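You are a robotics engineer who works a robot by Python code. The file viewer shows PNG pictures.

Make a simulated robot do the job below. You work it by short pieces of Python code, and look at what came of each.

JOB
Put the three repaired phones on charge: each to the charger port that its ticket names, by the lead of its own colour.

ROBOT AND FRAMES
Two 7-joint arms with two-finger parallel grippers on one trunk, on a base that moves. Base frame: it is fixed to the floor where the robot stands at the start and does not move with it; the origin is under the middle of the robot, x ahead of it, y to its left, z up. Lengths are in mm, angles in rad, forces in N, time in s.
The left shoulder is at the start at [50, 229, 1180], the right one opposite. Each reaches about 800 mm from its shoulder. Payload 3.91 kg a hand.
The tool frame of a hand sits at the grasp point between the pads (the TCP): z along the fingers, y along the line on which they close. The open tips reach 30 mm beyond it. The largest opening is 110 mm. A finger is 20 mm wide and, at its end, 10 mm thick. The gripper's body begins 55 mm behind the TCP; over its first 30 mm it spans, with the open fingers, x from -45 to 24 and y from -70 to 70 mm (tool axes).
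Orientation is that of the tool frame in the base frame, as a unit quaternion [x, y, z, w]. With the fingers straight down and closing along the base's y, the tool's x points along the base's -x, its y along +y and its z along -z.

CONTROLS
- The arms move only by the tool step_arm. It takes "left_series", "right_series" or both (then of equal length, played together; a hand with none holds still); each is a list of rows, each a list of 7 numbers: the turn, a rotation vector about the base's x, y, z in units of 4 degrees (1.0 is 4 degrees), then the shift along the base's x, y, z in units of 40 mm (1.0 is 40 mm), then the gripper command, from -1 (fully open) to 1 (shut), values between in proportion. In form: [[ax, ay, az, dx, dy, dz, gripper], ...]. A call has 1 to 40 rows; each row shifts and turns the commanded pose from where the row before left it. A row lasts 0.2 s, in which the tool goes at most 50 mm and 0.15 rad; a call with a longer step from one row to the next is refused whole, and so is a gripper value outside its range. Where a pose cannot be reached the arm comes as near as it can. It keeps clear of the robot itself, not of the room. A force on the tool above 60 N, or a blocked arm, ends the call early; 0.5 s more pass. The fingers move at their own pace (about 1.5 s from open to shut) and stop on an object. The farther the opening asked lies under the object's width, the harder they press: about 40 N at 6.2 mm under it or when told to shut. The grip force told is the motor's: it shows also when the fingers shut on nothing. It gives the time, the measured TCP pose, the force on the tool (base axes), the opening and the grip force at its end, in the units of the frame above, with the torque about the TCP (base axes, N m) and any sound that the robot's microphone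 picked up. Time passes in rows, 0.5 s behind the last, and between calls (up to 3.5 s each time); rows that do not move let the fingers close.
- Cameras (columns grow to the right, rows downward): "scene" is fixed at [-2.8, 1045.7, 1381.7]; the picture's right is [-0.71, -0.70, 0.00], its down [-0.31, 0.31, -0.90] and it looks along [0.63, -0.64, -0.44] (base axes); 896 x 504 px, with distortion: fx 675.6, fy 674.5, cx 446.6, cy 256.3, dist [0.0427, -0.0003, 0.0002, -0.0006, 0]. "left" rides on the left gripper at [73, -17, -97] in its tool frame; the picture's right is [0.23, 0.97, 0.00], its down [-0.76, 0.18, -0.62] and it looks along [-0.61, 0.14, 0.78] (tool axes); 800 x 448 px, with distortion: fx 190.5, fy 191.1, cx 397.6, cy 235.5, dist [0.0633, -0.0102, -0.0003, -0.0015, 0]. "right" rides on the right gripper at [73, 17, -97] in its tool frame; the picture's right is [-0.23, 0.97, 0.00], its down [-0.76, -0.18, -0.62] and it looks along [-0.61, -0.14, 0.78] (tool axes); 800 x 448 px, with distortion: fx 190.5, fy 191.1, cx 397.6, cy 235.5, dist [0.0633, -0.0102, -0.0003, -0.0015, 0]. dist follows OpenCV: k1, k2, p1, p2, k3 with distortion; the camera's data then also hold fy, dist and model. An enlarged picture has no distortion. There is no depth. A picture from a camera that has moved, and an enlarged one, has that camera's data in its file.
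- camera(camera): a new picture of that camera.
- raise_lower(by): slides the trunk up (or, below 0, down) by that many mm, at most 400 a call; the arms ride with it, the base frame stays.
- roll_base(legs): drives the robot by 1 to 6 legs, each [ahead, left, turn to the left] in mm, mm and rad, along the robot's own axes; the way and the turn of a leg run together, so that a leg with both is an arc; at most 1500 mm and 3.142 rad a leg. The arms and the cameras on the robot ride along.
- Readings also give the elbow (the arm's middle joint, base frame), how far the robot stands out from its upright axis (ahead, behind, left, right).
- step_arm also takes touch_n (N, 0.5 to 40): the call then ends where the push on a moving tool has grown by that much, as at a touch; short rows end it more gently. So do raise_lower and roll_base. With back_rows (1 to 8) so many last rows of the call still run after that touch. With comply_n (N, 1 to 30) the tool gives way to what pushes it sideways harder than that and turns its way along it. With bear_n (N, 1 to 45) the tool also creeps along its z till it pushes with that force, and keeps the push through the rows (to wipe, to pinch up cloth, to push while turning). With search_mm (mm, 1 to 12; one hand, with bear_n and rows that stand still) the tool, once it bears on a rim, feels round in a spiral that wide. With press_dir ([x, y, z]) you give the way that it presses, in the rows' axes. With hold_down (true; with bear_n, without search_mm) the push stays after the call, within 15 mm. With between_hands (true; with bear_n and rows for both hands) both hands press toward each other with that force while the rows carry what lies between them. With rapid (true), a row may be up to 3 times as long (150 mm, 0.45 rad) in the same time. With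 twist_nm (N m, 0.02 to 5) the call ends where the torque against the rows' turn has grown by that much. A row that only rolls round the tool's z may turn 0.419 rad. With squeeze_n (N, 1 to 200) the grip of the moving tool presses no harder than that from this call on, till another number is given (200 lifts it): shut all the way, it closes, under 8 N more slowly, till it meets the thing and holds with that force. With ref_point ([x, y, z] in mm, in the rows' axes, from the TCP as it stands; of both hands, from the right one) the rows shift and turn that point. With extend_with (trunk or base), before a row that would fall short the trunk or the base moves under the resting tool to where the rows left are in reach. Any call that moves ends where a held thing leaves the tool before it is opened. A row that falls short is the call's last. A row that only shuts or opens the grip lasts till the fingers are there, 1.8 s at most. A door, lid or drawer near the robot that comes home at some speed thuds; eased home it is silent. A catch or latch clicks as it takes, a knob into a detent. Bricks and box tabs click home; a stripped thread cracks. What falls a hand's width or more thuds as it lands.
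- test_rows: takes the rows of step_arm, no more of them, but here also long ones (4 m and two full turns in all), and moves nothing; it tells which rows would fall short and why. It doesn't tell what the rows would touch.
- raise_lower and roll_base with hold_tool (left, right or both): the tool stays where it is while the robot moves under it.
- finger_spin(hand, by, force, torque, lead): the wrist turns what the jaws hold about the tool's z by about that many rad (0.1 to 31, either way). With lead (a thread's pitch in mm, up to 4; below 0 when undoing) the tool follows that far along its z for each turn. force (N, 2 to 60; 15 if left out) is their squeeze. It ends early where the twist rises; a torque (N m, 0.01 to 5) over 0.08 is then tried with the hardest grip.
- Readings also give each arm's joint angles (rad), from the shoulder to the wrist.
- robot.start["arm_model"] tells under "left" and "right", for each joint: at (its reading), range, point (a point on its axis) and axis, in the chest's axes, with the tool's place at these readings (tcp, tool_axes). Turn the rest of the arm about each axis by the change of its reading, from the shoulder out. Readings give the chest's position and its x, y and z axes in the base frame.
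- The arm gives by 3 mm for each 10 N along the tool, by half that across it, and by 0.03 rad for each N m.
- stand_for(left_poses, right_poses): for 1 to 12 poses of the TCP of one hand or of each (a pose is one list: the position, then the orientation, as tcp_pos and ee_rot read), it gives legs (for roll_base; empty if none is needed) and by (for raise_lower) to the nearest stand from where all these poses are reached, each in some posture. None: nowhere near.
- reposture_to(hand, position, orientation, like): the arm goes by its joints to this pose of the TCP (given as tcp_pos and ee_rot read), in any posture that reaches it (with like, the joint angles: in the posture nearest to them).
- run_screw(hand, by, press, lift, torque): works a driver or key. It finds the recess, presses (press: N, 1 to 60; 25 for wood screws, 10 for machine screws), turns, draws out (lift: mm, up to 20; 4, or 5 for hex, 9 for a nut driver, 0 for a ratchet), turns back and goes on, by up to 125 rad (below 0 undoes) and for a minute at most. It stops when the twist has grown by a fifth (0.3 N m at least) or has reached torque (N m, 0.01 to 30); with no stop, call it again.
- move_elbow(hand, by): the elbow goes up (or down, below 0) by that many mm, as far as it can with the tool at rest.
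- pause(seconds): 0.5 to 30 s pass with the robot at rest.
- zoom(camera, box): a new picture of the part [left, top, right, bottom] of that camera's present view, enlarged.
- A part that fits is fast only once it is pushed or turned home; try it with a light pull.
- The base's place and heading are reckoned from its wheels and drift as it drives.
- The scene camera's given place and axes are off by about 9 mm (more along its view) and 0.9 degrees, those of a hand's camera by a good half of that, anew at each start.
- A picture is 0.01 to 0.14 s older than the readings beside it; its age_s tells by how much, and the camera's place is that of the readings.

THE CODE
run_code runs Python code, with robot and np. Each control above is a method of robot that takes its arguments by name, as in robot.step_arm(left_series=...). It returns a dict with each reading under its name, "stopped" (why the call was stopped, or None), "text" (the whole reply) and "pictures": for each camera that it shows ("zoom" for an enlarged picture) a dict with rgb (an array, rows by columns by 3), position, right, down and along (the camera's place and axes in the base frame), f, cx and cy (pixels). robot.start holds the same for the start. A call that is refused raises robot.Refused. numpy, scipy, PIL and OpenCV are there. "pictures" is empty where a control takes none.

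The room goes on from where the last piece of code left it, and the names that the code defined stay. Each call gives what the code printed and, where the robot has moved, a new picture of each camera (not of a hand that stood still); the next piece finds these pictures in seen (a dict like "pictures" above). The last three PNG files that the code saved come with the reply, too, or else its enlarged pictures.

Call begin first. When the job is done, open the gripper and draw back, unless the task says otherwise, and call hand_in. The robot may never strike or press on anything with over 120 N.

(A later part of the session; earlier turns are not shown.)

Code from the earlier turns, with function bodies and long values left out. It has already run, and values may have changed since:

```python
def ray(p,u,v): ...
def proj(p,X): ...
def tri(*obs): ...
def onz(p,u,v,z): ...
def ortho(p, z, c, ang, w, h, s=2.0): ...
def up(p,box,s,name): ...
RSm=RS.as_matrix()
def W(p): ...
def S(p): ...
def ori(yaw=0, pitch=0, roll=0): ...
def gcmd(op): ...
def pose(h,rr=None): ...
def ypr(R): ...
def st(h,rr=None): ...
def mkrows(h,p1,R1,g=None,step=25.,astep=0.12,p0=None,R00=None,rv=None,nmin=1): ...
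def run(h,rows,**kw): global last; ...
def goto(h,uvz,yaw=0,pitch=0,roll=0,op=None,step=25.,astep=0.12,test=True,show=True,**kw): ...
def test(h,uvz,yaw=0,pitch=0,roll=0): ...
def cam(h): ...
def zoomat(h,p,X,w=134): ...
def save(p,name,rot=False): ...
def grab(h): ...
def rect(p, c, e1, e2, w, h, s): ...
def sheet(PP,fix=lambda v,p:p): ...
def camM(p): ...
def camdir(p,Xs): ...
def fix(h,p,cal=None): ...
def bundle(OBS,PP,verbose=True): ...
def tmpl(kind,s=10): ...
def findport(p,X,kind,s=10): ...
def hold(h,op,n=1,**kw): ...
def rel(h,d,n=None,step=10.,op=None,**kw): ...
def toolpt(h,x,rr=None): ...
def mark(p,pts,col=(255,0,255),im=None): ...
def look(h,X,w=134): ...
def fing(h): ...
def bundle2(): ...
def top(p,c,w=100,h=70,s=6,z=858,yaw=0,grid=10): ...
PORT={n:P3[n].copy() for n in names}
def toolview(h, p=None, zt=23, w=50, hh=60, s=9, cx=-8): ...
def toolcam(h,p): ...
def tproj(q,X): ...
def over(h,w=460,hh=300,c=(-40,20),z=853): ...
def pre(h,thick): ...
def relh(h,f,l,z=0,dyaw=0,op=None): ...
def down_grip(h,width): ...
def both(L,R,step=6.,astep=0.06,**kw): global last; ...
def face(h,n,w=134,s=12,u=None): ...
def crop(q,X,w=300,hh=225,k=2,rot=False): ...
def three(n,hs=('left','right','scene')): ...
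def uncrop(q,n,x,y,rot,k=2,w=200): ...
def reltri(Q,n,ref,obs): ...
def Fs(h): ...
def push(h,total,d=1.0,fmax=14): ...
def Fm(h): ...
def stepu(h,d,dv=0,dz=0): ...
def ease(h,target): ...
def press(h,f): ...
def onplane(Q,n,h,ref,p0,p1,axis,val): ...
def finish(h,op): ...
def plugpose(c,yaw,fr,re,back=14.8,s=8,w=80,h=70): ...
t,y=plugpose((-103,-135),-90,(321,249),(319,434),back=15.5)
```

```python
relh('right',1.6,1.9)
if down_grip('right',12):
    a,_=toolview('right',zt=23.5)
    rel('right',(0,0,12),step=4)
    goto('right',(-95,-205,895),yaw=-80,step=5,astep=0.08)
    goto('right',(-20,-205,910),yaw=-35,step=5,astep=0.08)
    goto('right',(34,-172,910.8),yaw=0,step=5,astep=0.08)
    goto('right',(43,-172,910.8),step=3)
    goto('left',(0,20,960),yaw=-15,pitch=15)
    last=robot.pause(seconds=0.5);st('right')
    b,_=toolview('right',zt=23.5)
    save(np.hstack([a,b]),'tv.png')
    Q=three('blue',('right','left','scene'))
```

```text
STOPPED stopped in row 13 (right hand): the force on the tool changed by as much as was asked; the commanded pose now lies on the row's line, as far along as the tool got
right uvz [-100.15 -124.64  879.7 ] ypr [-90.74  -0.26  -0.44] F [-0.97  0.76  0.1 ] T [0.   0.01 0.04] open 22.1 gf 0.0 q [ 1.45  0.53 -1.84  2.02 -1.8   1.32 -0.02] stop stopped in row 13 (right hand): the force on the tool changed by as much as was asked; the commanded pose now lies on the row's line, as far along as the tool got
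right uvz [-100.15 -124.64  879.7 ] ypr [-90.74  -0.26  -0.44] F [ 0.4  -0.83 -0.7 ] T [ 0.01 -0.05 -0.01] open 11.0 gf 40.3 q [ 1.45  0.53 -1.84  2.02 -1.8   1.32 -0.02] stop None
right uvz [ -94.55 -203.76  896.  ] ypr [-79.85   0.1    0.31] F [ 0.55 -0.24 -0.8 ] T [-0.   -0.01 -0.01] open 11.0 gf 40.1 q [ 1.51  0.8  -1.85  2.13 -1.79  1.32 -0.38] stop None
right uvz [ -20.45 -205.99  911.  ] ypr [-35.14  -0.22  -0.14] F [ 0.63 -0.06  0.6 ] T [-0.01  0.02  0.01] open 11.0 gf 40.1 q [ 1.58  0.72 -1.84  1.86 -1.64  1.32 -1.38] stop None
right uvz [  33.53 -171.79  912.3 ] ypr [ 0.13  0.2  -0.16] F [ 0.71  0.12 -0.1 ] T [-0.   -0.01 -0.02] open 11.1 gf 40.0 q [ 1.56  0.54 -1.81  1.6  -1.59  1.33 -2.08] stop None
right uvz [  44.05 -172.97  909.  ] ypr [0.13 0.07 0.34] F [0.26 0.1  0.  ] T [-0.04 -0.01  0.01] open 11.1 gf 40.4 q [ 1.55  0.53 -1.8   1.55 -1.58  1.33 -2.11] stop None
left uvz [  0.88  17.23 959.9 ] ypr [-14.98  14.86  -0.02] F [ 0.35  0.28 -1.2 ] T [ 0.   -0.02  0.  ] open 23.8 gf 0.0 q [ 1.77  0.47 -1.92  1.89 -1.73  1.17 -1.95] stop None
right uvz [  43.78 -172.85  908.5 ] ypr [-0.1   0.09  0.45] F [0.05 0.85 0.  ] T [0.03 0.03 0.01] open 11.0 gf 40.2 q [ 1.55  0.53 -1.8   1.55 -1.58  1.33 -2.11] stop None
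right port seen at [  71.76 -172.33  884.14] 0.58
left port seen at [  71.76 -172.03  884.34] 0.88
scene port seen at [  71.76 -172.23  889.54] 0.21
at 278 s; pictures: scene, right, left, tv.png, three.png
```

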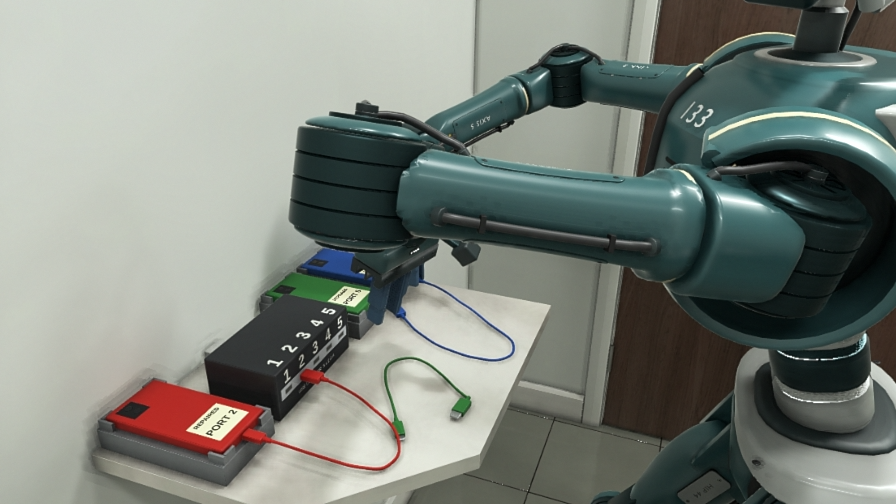

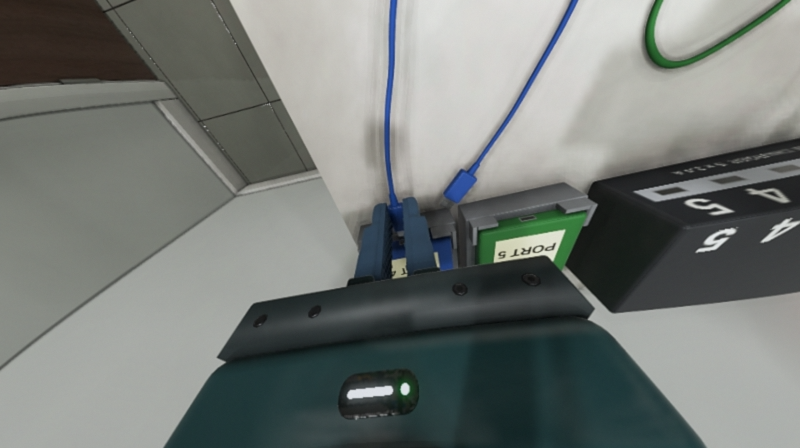

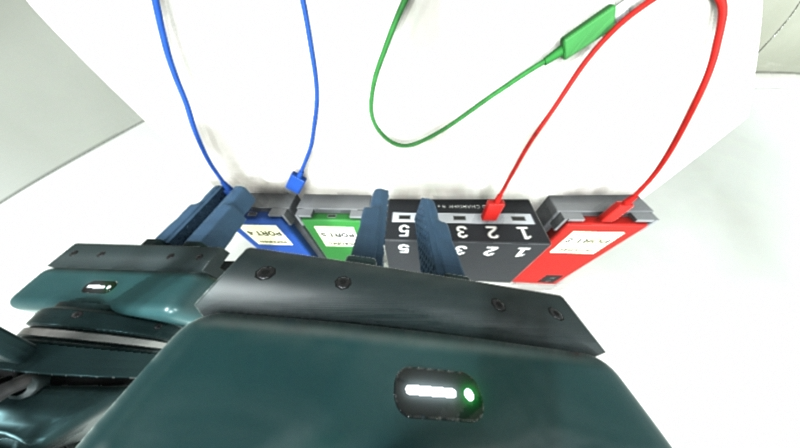

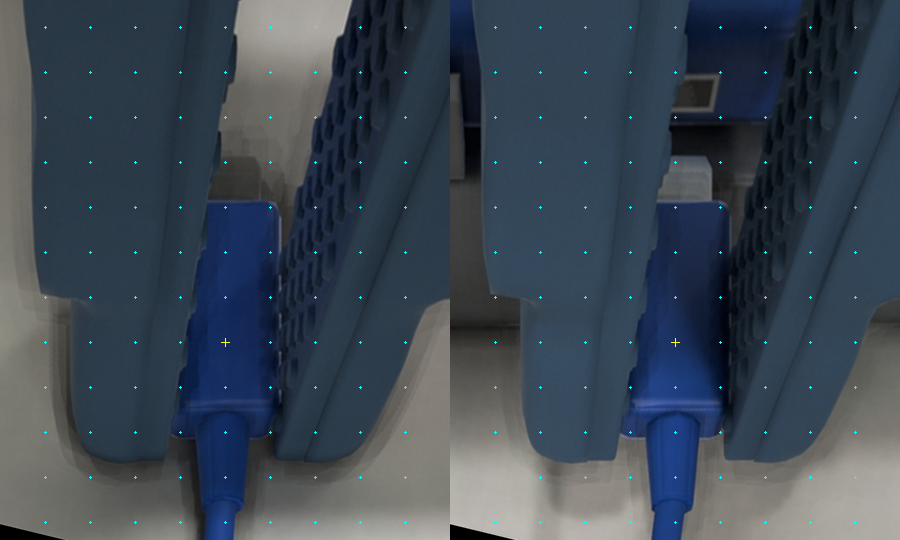

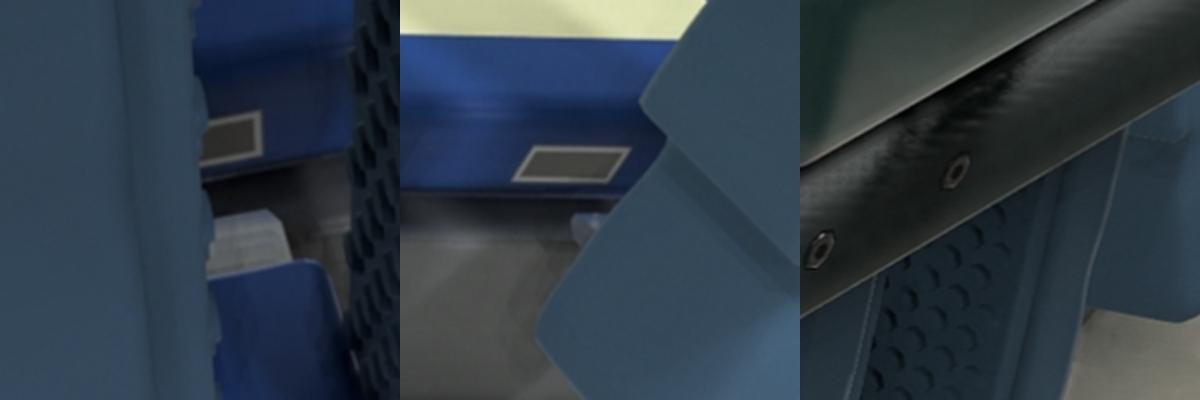

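```python
def tip(Q,n,obs):
    # obs: (cam, ref3d on port, ref px, offset3d of the plug point from the tip centre, plug px)
    A=np.zeros((3,3));b=np.zeros(3);rs=[]
    for h,ref,p0,off,p1 in obs:
        i=list(Q).index(h);q=Q[h]
        a0=uncrop(q,n,p0[0]-400*i,p0[1],h!='scene');a1=uncrop(q,n,p1[0]-400*i,p1[1],h!='scene')
        uv=proj(q,W(PORT[n]+np.array(ref)))[0]+a1-a0
        o,d=ray(q,*uv);o=S(o)-PORT[n]-np.array(off);d=d@RSm
        M=np.eye(3)-np.outer(d,d);wt=1. if h!='scene' else .5;A+=wt*M;b+=wt*M@o;rs.append((o,M))
    X=np.linalg.solve(A,b);print('tip',X,'res',np.array([np.linalg.norm(M@(X-o)) for o,M in rs]));return X
for xy in [(531,146),(631,147),(610,183),(512,181)]: print(onplane(Q,'blue','left',(0,0,0),(571,164),xy,0,0))
X=tip(Q,'blue',[('right',(0,-5.3,0),(262.5,133),(0,-3.6,0.65),(269,209)),('left',(0,0,0),(571,164),(0,3.6,0.65),(576,213))])
```

```text
[0.   5.65 2.38]
[ 0.  -5.3  2.5]
[ 0.   -5.75 -2.6 ]
[ 0.    5.19 -2.56]
tip [-6.07 -0.76 -1.93] res [0.01 0.01]
at 278 s; pictures: none, as the robot has not moved
```

```python
rel('right',(4.5,0.76,1.95),n=3);last=robot.pause(seconds=0.5);st('right')
Q=three('blue',('right','left'))
```

```text
right uvz [  47.58 -171.7   910.9 ] ypr [-0.1   0.09  0.45] F [ 0.27 -0.12 -0.5 ] T [ 0.    0.   -0.04] open 11.0 gf 39.9 q [ 1.55  0.52 -1.79  1.53 -1.57  1.33 -2.13] stop None
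right port seen at [  71.76 -171.43  879.94] 0.36
left port seen at [  71.76 -172.03  884.24] 0.47
at 280 s; pictures: scene, right, three.png
```

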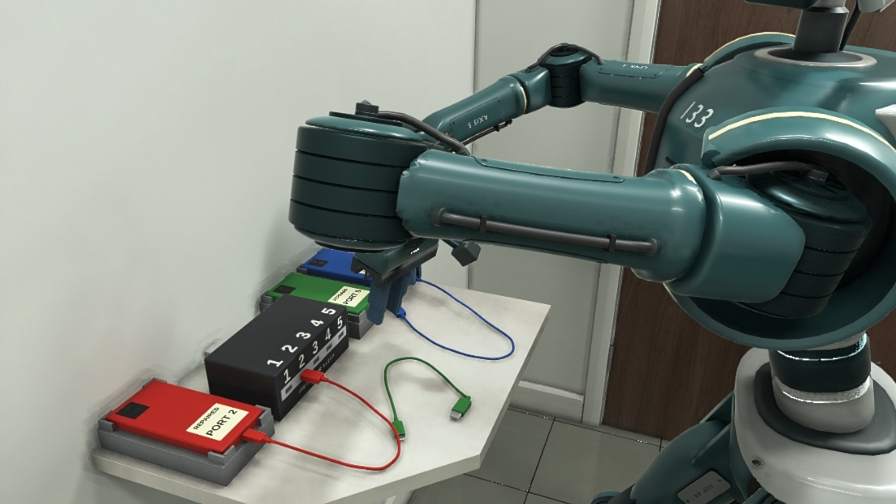

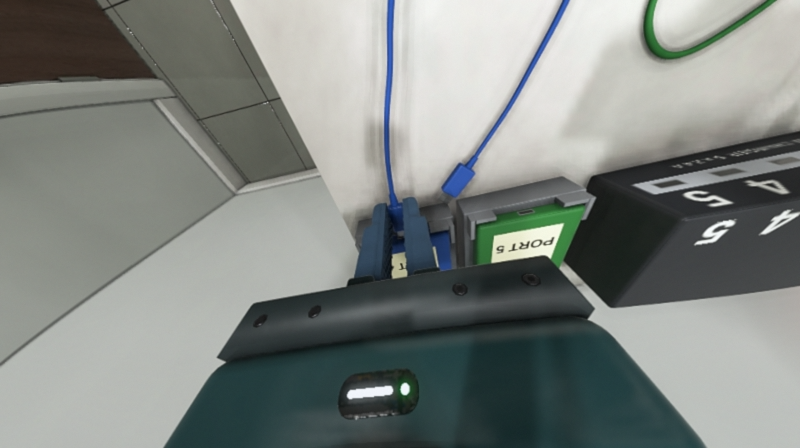

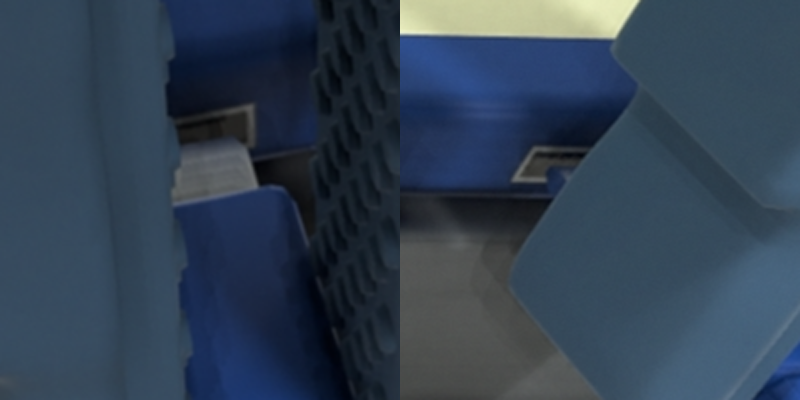

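```python
X=tip(Q,'blue',[('right',(0,-5.3,0),(256,125),(0,-3.6,0.65),(235,138)),('left',(0,0,0),(571,164),(0,3.6,0.65),(551,168))])
if abs(X[1])<0.8 and abs(X[2])<0.8:
    rel('right',(0,-X[1],-X[2]))
    push('right',20,1.0,15);st('right')
    Q=three('blue',('right','left'))
```

```text
tip [-1.6   0.18  0.25] res [0.07 0.07]
1.0 [  49.1 -172.7  910.7] [-0.12 -0.27 -0.7 ] []
2.0 [  51.02 -172.57  910.2 ] [-0.79 -0.3   0.2 ] []
3.0 [  51.42 -172.42  910.2 ] [-2.15 -0.9  -0.2 ] []
4.0 [  50.24 -172.11  910.3 ] [-4.07 -0.05  0.7 ] []
5.0 [  50.55 -172.14  910.4 ] [-5.38 -0.78 -0.3 ] []
6.0 [  51.02 -172.57  909.8 ] [-7.06 -1.35  0.9 ] []
7.0 [  51.38 -172.51  909.8 ] [-7.03 -1.03  1.8 ] []
8.0 [  53.35 -172.51  910.6 ] [-8.69 -1.82  1.5 ] []
9.0 [  53.66 -172.54  910.6 ] [-9.43 -0.29  1.  ] []
10.0 [  54.53 -172.06  911.4 ] [-7.6  -0.34  0.7 ] ['heard: snap']
11.0 [  56.59 -170.89  910.9 ] [-7.61 -0.12 -0.2 ] []
12.0 [  57.07 -170.78  911.  ] [-8.11 -1.75  1.  ] []
13.0 [  57.16 -170.82  911.  ] [-10.3   -0.01   1.1 ] []
14.0 [  57.35 -171.88  910.5 ] [-12.12  -1.17   2.  ] []
15.0 [  57.48 -171.83  910.6 ] [-15.11  -2.47   1.8 ] []
right uvz [  57.48 -171.83  910.6 ] ypr [ 0.12 -1.01  0.22] F [-15.11  -2.47   1.8 ] T [-0.04  0.32 -0.04] open 11.0 gf 39.9 q [ 1.55  0.49 -1.79  1.46 -1.55  1.35 -2.17] stop None
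right port seen at [  71.76 -165.23  891.04] 0.21
left port seen at [  71.76 -167.43  884.84] 0.27
at 293 s; pictures: scene, right, three.png
```

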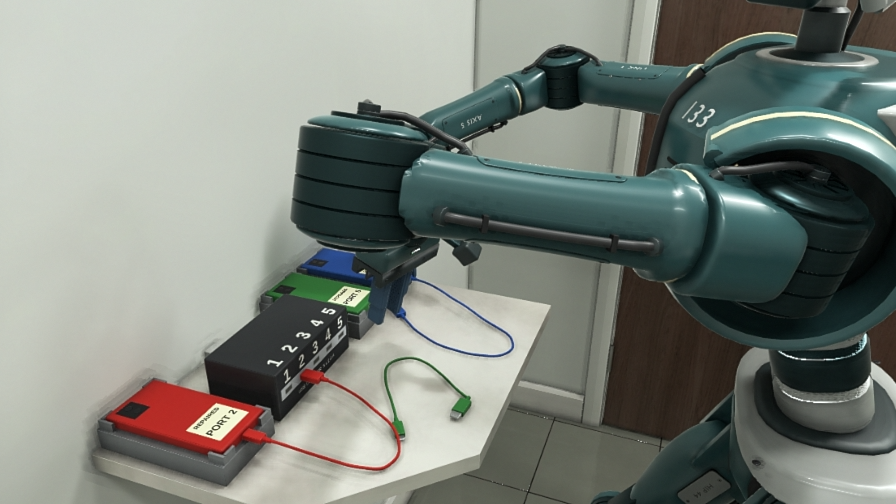

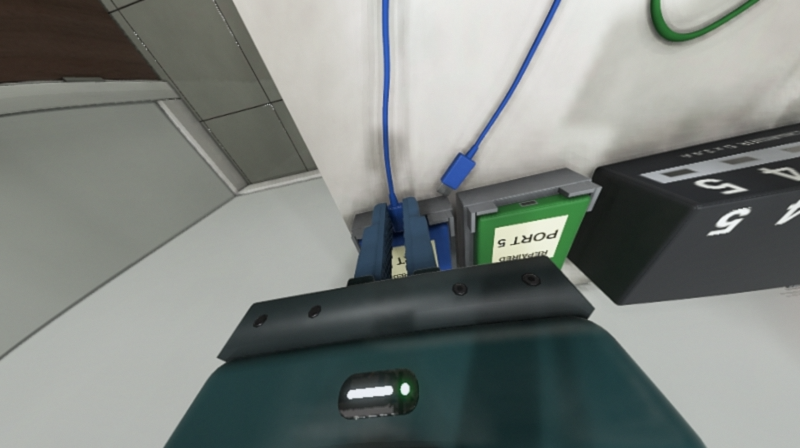

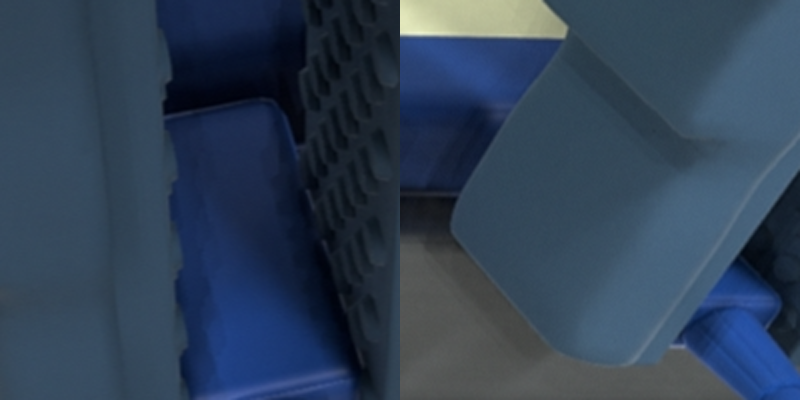

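```python
finish('right',18)
goto('right',(-10,-230,1000),op=24)
save(look('left',PORT['blue']-np.array([10,0,0]),134),'l.png',True)
goto('left',(-50,70,1020),op=20)
p=fix('left',cam('left'));save(top(p,(-50,20),480,250,2,z=854,grid=50),'top.png')
```

```text
-2.0 [  57.31 -171.98  910.5 ] [-9.87 -1.15  1.05] []
-2.0 [  57.12 -171.89  910.4 ] [-6.12 -0.88  0.64] []
-2.0 [  57.08 -171.99  910.4 ] [-3.16  0.86 -0.08] []
-1.9053022417199714 [  55.81 -172.63  911.  ] [ 1.03  0.32 -0.7 ] []
-0.5 [  55.72 -172.58  910.9 ] [ 2.57  0.64 -0.66] []
1.5 [  55.81 -172.63  911.  ] [ 0.47  0.02 -0.02] []
1.5 [  56.21 -172.47  910.4 ] [-3.21 -0.89  0.84] []
1.5 [  56.34 -172.42  910.5 ] [-6.76 -0.84  1.65] []
1.5 [  56.52 -172.5   910.6 ] [-9.05 -0.75  1.39] []
-2.0 [  56.3  -172.51  910.5 ] [-6.8  -0.9   1.26] []
-2.0 [  56.22 -172.7   910.4 ] [-3.15  0.72 -0.11] []
-0.6592463277736165 [  56.13 -172.66  910.4 ] [-0.1   0.53 -0.08] []
right uvz [  56.13 -172.66  910.4 ] ypr [0.01 0.1  0.45] F [ 0.33 -0.48  0.  ] T [ 0.01 -0.01  0.01] open 18.2 gf 0.0 q [ 1.55  0.5  -1.8   1.49 -1.57  1.32 -2.15] stop None
right uvz [ -10.21 -230.69  999.3 ] ypr [ 0.01  0.06 -0.25] F [-0.06 -0.63  0.1 ] T [ 0.01 -0.   -0.01] open 24.1 gf 0.1 q [ 1.72  0.8  -1.74  1.87 -1.49  1.49 -2.08] stop None
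left uvz [ -49.93   70.28 1019.3 ] ypr [0.01 0.3  0.29] F [ 0.72 -0.1   1.3 ] T [0.02 0.04 0.03] open 19.8 gf 0.1 q [ 1.88  0.62 -1.84  1.97 -1.38  1.4  -1.85] stop None
at 313 s; pictures: scene, right, left, l.png, top.png
```

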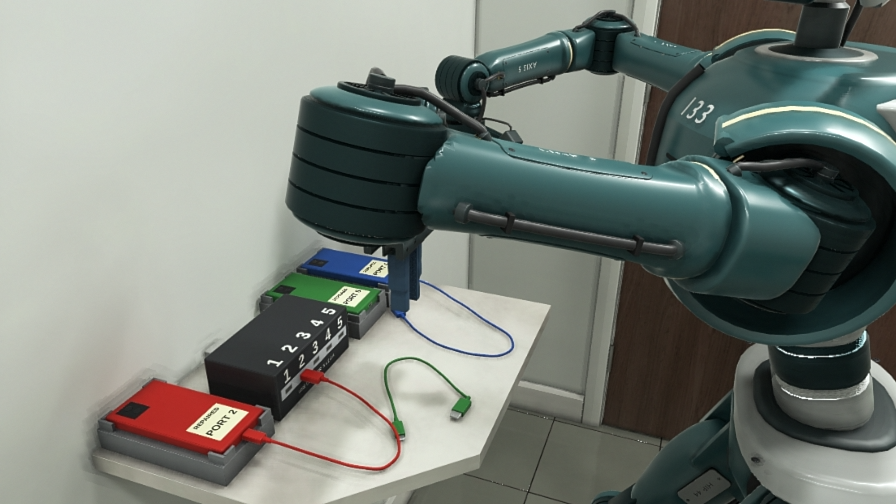

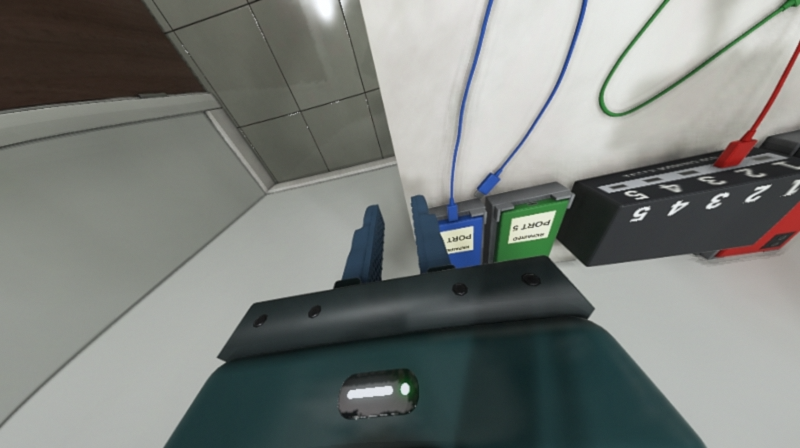

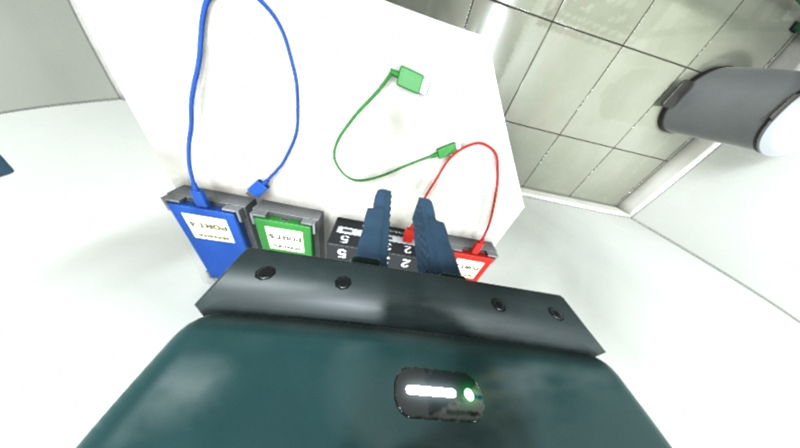

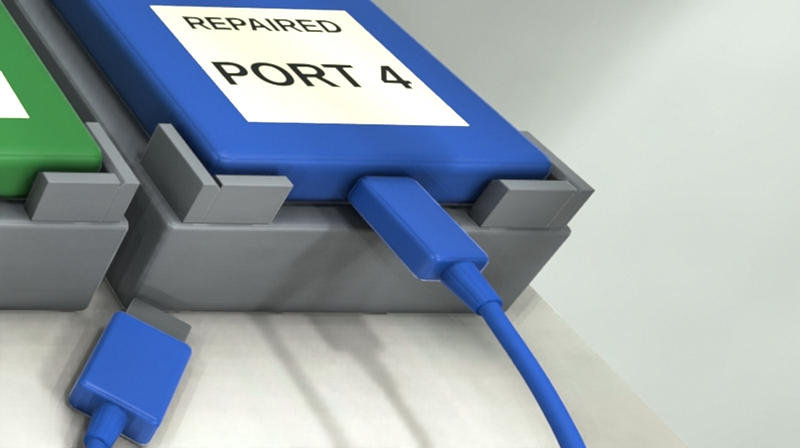

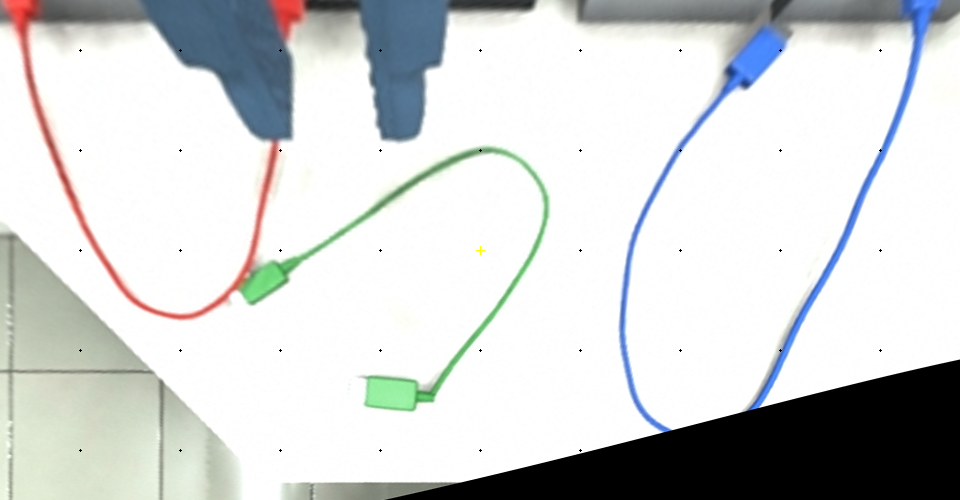

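```python
test('left',(-55,105,950),yaw=122)
goto('left',(-58,112,950),yaw=122,op=14)
q=look('left',(-55,110,855),200);save(top(q,(-55,110),110,110,6,z=854,yaw=122),'top.png')
save(look('scene',(-55,110,855),150),'sc.png')
```

```text
every row is in reach
left uvz [-58.4  113.46 951.2 ] ypr [121.92  -0.4    0.12] F [-0.44  0.74 -0.3 ] T [ 0.    0.01 -0.02] open 13.7 gf 0.0 q [ 1.85  0.73 -2.04  2.04 -1.5   1.23  0.23] stop None
at 317 s; pictures: scene, left, top.png, sc.png
```

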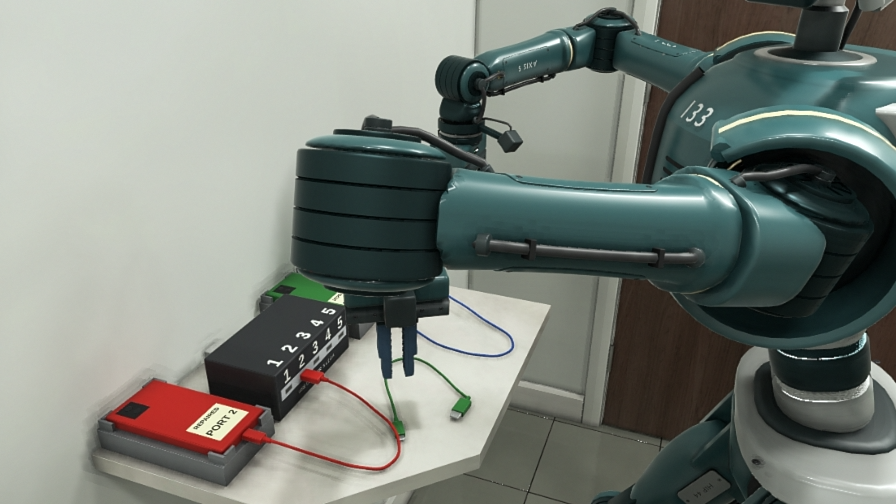

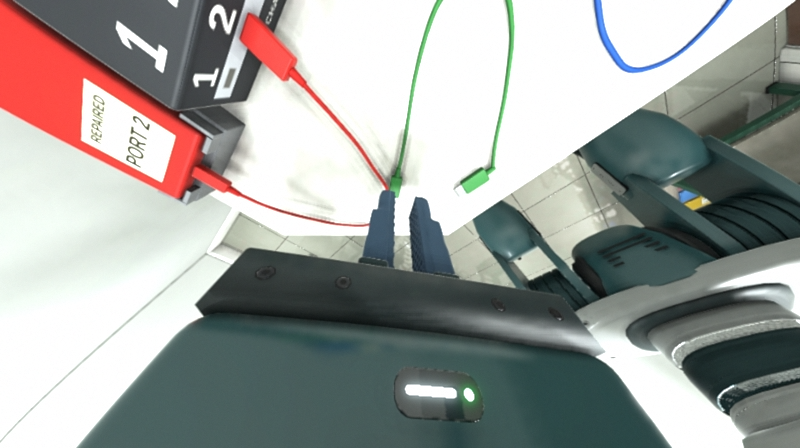

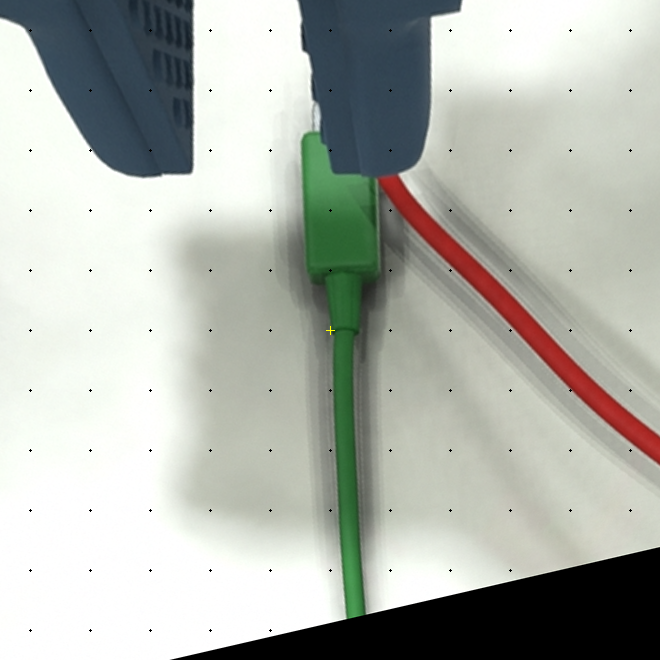

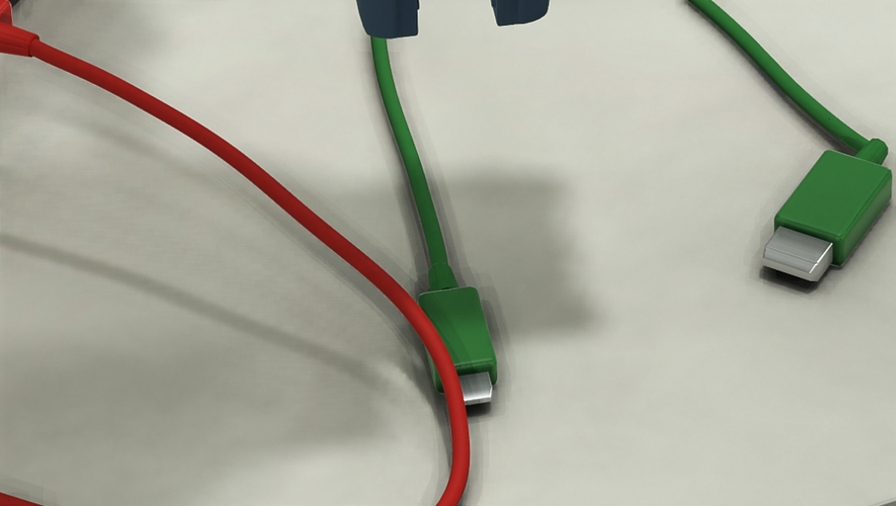

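```python
goto('left',(-42.9,96,890),yaw=123,op=11,step=12)
rel('left',(0,0,-13),step=1.0,touch_n=2.0);st('left')
a,_=toolview('left',zt=28)
rel('left',(0,0,0.4),op=5);hold('left',5);hold('left',1.8,3,squeeze_n=8);st('left')
rel('left',(0,0,1))
rel('left',(12,-34,0),step=3);st('left')
b,_=toolview('left',zt=28)
save(np.hstack([a,b]),'tv.png')
rel('left',(0,0,-1))
hold('left',10,3,squeeze_n=200)
rel('left',(0,0,60),step=10)
relh('left',32,0,op=22);st('left')
q=look('left',(-50,90,855),200);save(top(q,(-50,90),80,70,8,z=857,yaw=122),'top.png')
```

```text
left uvz [-44.02  94.36 890.2 ] ypr [122.9    0.24  -0.41] F [-0.54  0.02  0.6 ] T [-0.03 -0.01 -0.03] open 10.5 gf 0.0 q [ 1.72  0.61 -2.09  1.92 -1.61  1.13  0.29] stop None
STOPPED stopped in row 14 (left hand): the force on the tool changed by as much as was asked; the commanded pose now lies on the row's line, as far along as the tool got
left uvz [-42.73  94.56 879.2 ] ypr [122.9    0.1   -0.33] F [-0.21 -0.23  0.2 ] T [-0.03  0.03  0.01] open 10.5 gf 0.1 q [ 1.7   0.61 -2.1   1.9  -1.62  1.11  0.29] stop stopped in row 14 (left hand): the force on the tool changed by as much as was asked; the commanded pose now lies on the row's line, as far along as the tool got
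left uvz [-42.93  94.86 879.2 ] ypr [122.9    0.24  -0.41] F [-0.15 -0.59 -0.6 ] T [ 0.01 -0.02  0.02] open 2.8 gf 10.9 q [ 1.7   0.6  -2.1   1.9  -1.62  1.11  0.29] stop None
left uvz [-31.14  60.61 881.1 ] ypr [122.9    0.24  -0.41] F [-1.   -0.76 -0.3 ] T [0.01 0.04 0.01] open 2.8 gf 10.1 q [ 1.68  0.5  -2.06  1.82 -1.59  1.13  0.31] stop None
left uvz [-49.58  88.52 941.1 ] ypr [122.9    0.1   -0.33] F [-0.92  0.63 -0.1 ] T [0.01 0.01 0.  ] open 22.6 gf 0.0 q [ 1.81  0.63 -2.02  1.97 -1.51  1.22  0.29] stop None
at 332 s; pictures: scene, left, tv.png, top.png
```

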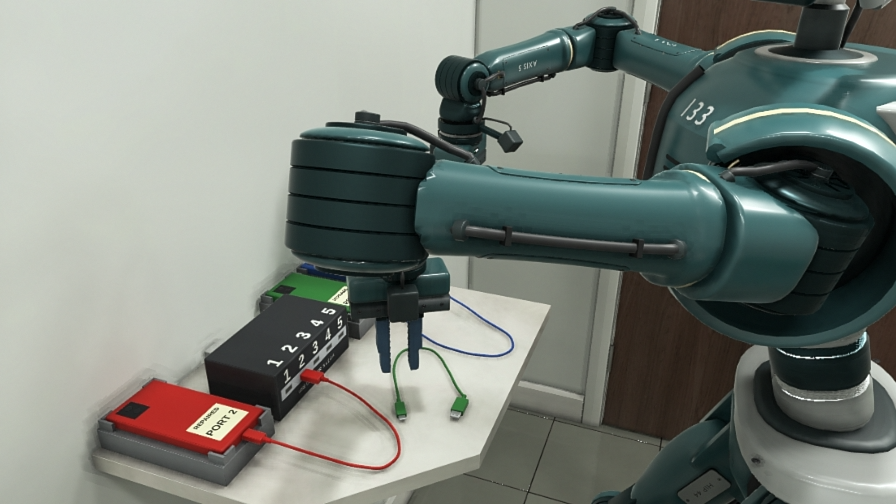

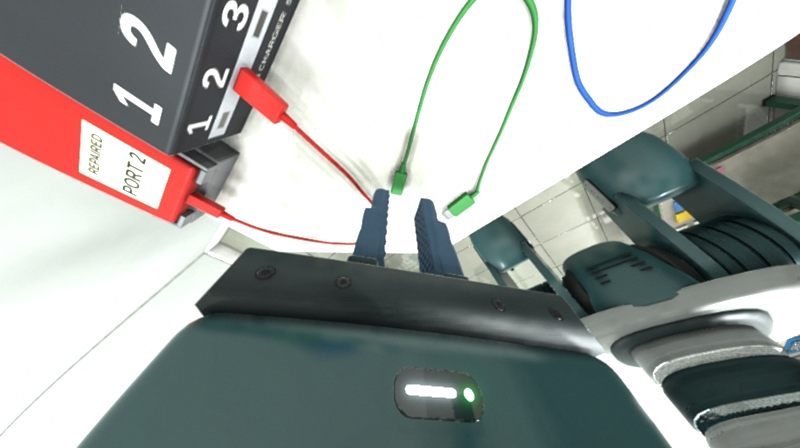

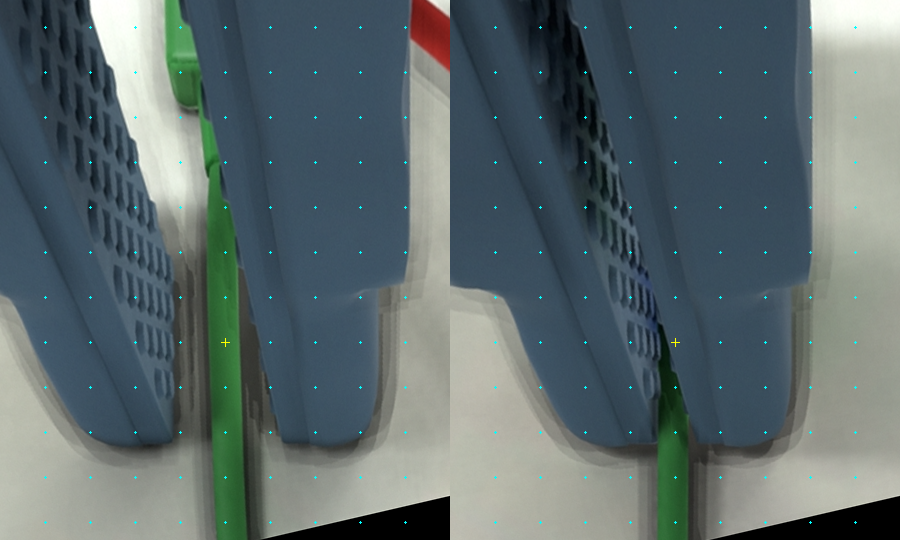

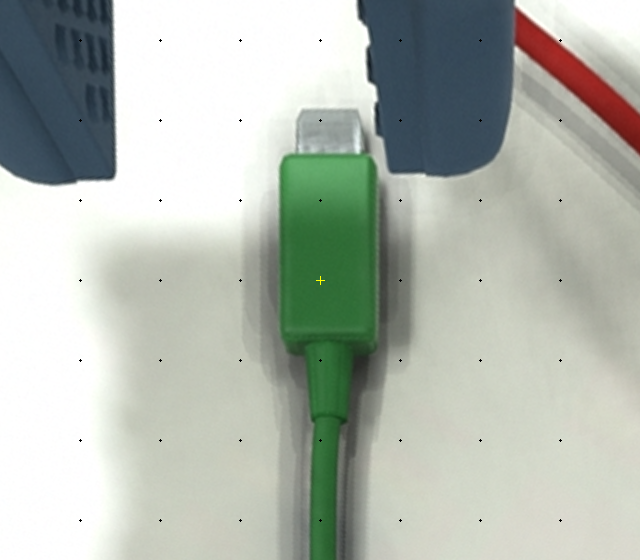

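```python
tG,yG=plugpose((-50,90),122,(328,155),(328,339),back=15.5)
goto('left',(-50,110,1000),yaw=122)
goto('right',(45,-118,960),yaw=-42,op=22)
q=look('right',(45,-118,855));save(top(q,(45,-118),80,70,8,z=858.5,yaw=-42),'top.png')
```

```text
tcp [-49.22  90.64] yaw 122.0
left uvz [-49.15 108.91 998.8 ] ypr [121.92   0.19   0.18] F [ 0.44 -0.74 -0.4 ] T [0.   0.   0.01] open 22.6 gf 0.0 q [ 1.92  0.73 -1.95  2.   -1.39  1.33  0.19] stop None
right uvz [  44.49 -117.67  960.  ] ypr [-42.06  -0.13   0.1 ] F [ 0.82  0.62 -0.4 ] T [ 0.    0.   -0.01] open 22.4 gf 0.1 q [ 1.64  0.38 -1.77  1.49 -1.49  1.41 -1.31] stop None
at 335 s; pictures: scene, right, left, top.png
```

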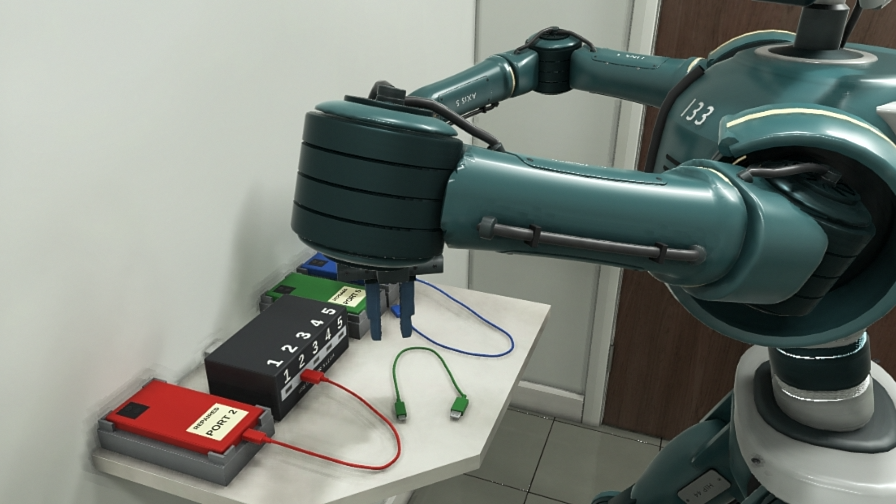

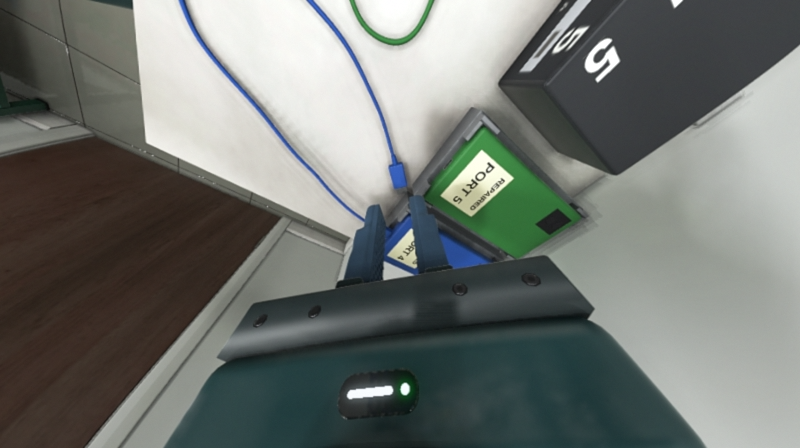

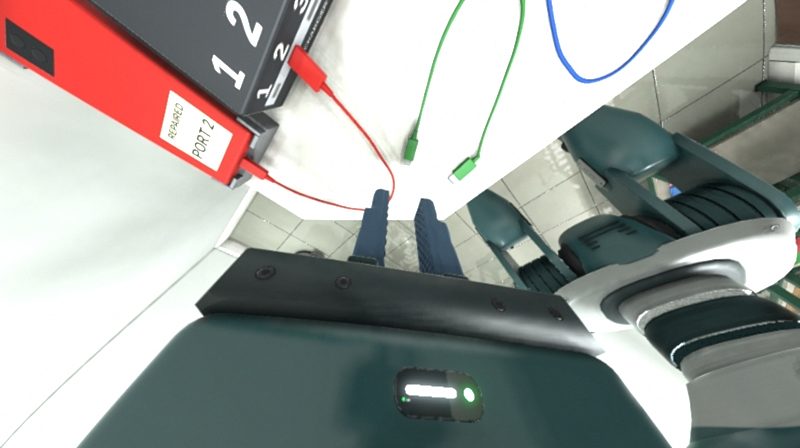

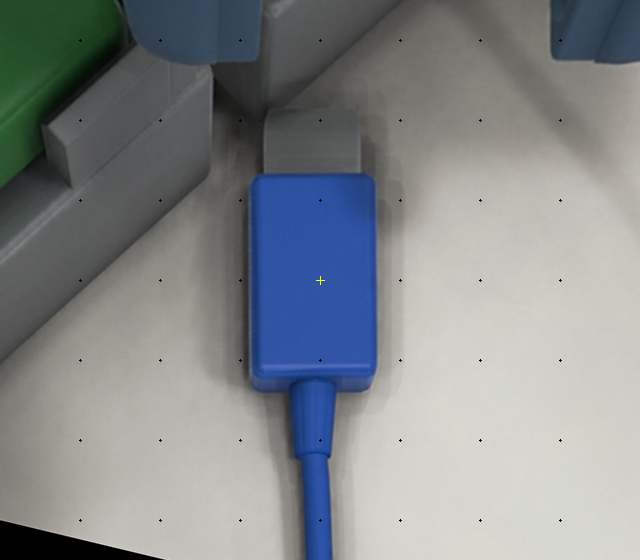

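```python
t,y=plugpose((45,-118),-42,(313,174),(313,376),back=27)
goto('right',(*t,925),yaw=y,op=22,step=12)
rel('right',(0,0,-33),step=3,touch_n=3);st('right')
a=pre('right',8.5);save(a,'tv.png')
```

```text
tcp [  35.37 -108.15] yaw -42.0
right uvz [  35.66 -108.48  926.1 ] ypr [-41.83  -0.11  -0.02] F [-0.61  0.6  -0.1 ] T [-0.03  0.03 -0.01] open 22.4 gf 0.1 q [ 1.6   0.36 -1.82  1.5  -1.52  1.33 -1.27] stop None
right uvz [  35.25 -108.41  893.7 ] ypr [-41.83  -0.02   0.11] F [-0.74  0.55  0.6 ] T [0.   0.01 0.  ] open 22.4 gf 0.2 q [ 1.54  0.35 -1.85  1.48 -1.57  1.28 -1.28] stop None
at 339 s; pictures: scene, right, tv.png
```

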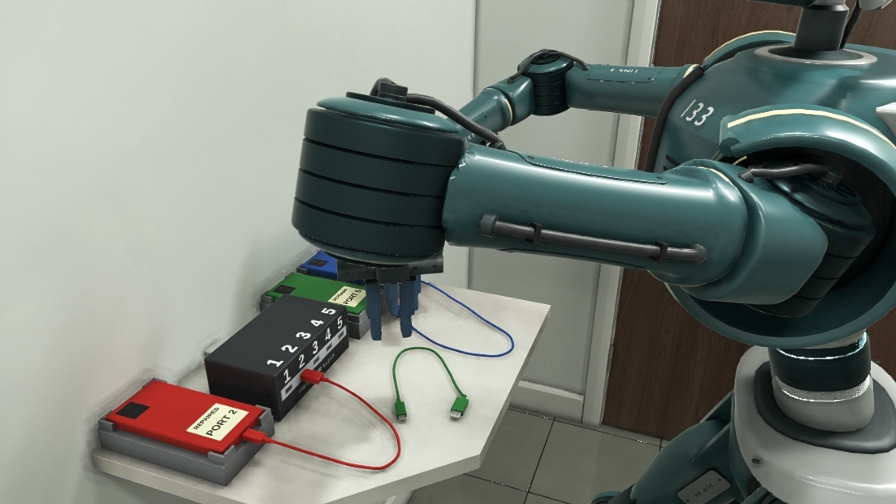

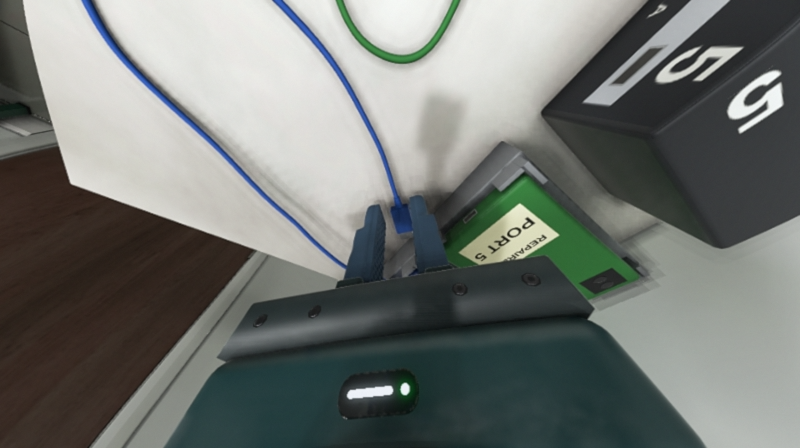

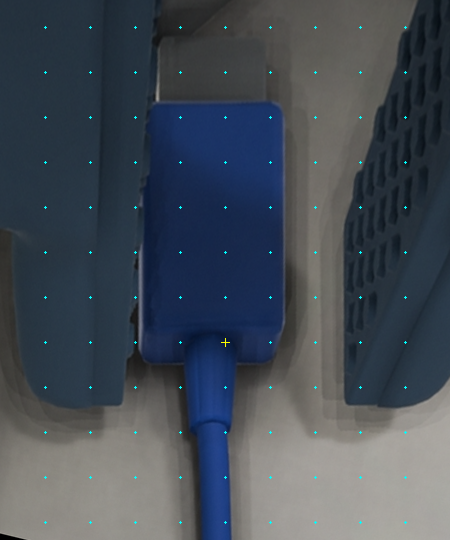

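```python
relh('right',0,1.2)
if down_grip('right',16):
    rel('right',(0,0,1.5))
    rel('right',(-26,8,0),step=3)
    rel('right',(0,0,-1.5));st('right')
    hold('right',18);hold('right',25,3)
    rel('right',(0,0,11))
    relh('right',12,0);last=robot.pause(seconds=0.5);st('right')
    save(pre('right',8.5),'tv.png')
```

```text
STOPPED stopped in row 16 (right hand): the force on the tool changed by as much as was asked; the commanded pose now lies on the row's line, as far along as the tool got
right uvz [  37.47 -107.86  879.7 ] ypr [-41.83  -0.02   0.11] F [-0.49 -0.11 -0.2 ] T [ 0.    0.03 -0.01] open 22.4 gf 0.0 q [ 1.52  0.34 -1.85  1.46 -1.58  1.27 -1.28] stop stopped in row 16 (right hand): the force on the tool changed by as much as was asked; the commanded pose now lies on the row's line, as far along as the tool got
right uvz [  37.47 -107.86  879.7 ] ypr [-41.83  -0.     0.  ] F [-1.1 -0.5 -0.1] T [-0.   -0.01 -0.01] open 14.7 gf 39.8 q [ 1.52  0.34 -1.85  1.46 -1.58  1.27 -1.28] stop None
right uvz [ 10.74 -99.8  881.4 ] ypr [-41.83  -0.     0.  ] F [-0.09  0.04 -0.2 ] T [-0.01  0.01 -0.03] open 14.7 gf 40.3 q [ 1.53  0.35 -1.86  1.56 -1.61  1.26 -1.19] stop None
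right uvz [  19.76 -107.31  891.3 ] ypr [-41.83  -0.     0.  ] F [0.58 0.07 0.7 ] T [ 0.02 -0.02 -0.05] open 24.7 gf 0.0 q [ 1.54  0.37 -1.85  1.55 -1.59  1.28 -1.22] stop None
at 352 s; pictures: scene, right, tv.png
```

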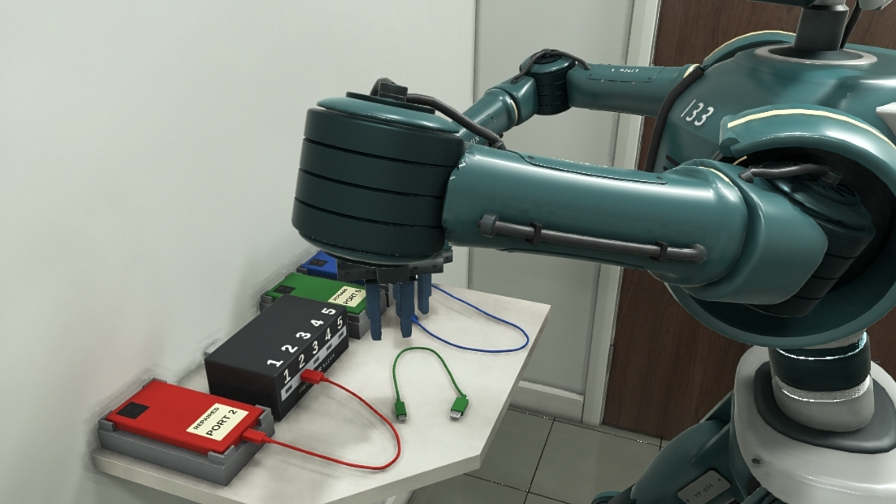

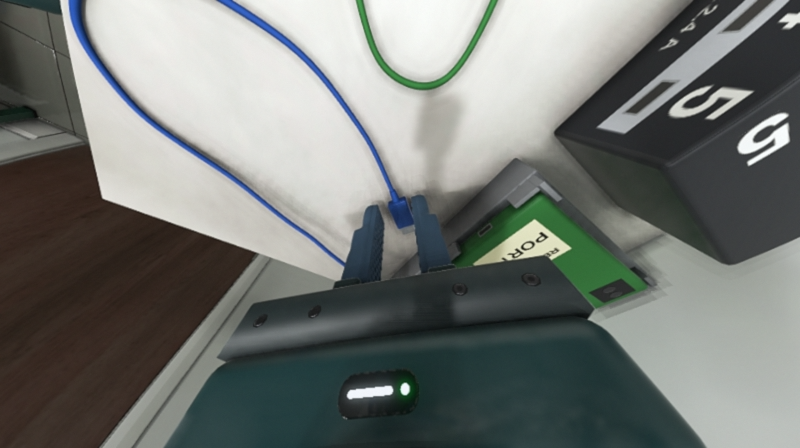

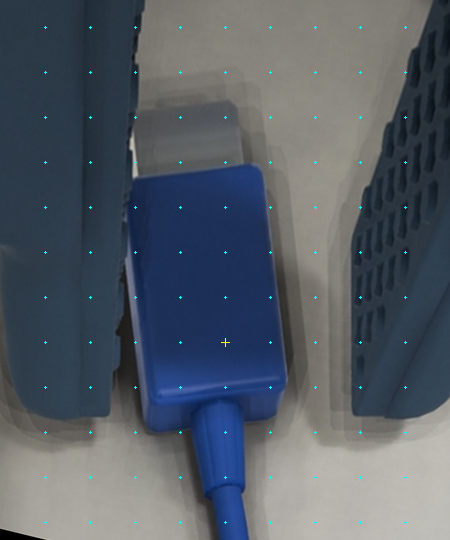

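```python
relh('right',4.2,1.9,dyaw=6)
a=pre('right',8.5)
if down_grip('right',16):
    b,_=toolview('right',zt=21.5)
    rel('right',(0,0,30),step=5)
    goto('right',(0,-120,985),yaw=-20,step=8)
    goto('right',(-20,-245,1000),yaw=0,step=8)
    c,_=toolview('right',zt=21.5)
    save(np.hstack([a,b,c]),'tv.png')
```

```text
STOPPED stopped in row 15 (right hand): the force on the tool changed by as much as was asked; the commanded pose now lies on the row's line, as far along as the tool got
right uvz [  25.02 -109.77  879.4 ] ypr [-36.17   0.01  -0.11] F [ 0.19 -0.3   1.1 ] T [-0.01 -0.02 -0.04] open 24.8 gf 0.3 q [ 1.52  0.36 -1.85  1.51 -1.6   1.27 -1.34] stop stopped in row 15 (right hand): the force on the tool changed by as much as was asked; the commanded pose now lies on the row's line, as far along as the tool got
right uvz [  25.02 -109.77  879.4 ] ypr [-35.71  -0.     0.  ] F [ 0.01 -0.22  0.7 ] T [-0.   -0.01 -0.01] open 14.9 gf 39.8 q [ 1.52  0.36 -1.85  1.51 -1.6   1.27 -1.35] stop None
right uvz [  -0.6  -120.58  983.6 ] ypr [-20.33   0.23  -0.12] F [-0.53 -0.2   0.1 ] T [-0.03  0.03 -0.02] open 14.9 gf 40.2 q [ 1.7   0.46 -1.75  1.71 -1.48  1.44 -1.55] stop None
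right uvz [ -19.09 -245.46 1000.7 ] ypr [ 0.13 -0.    0.  ] F [ 0.5  -0.11  0.4 ] T [ 0.03 -0.   -0.03] open 14.9 gf 40.1 q [ 1.76  0.85 -1.76  1.91 -1.47  1.49 -2.1 ] stop None
at 365 s; pictures: scene, right, tv.png
```

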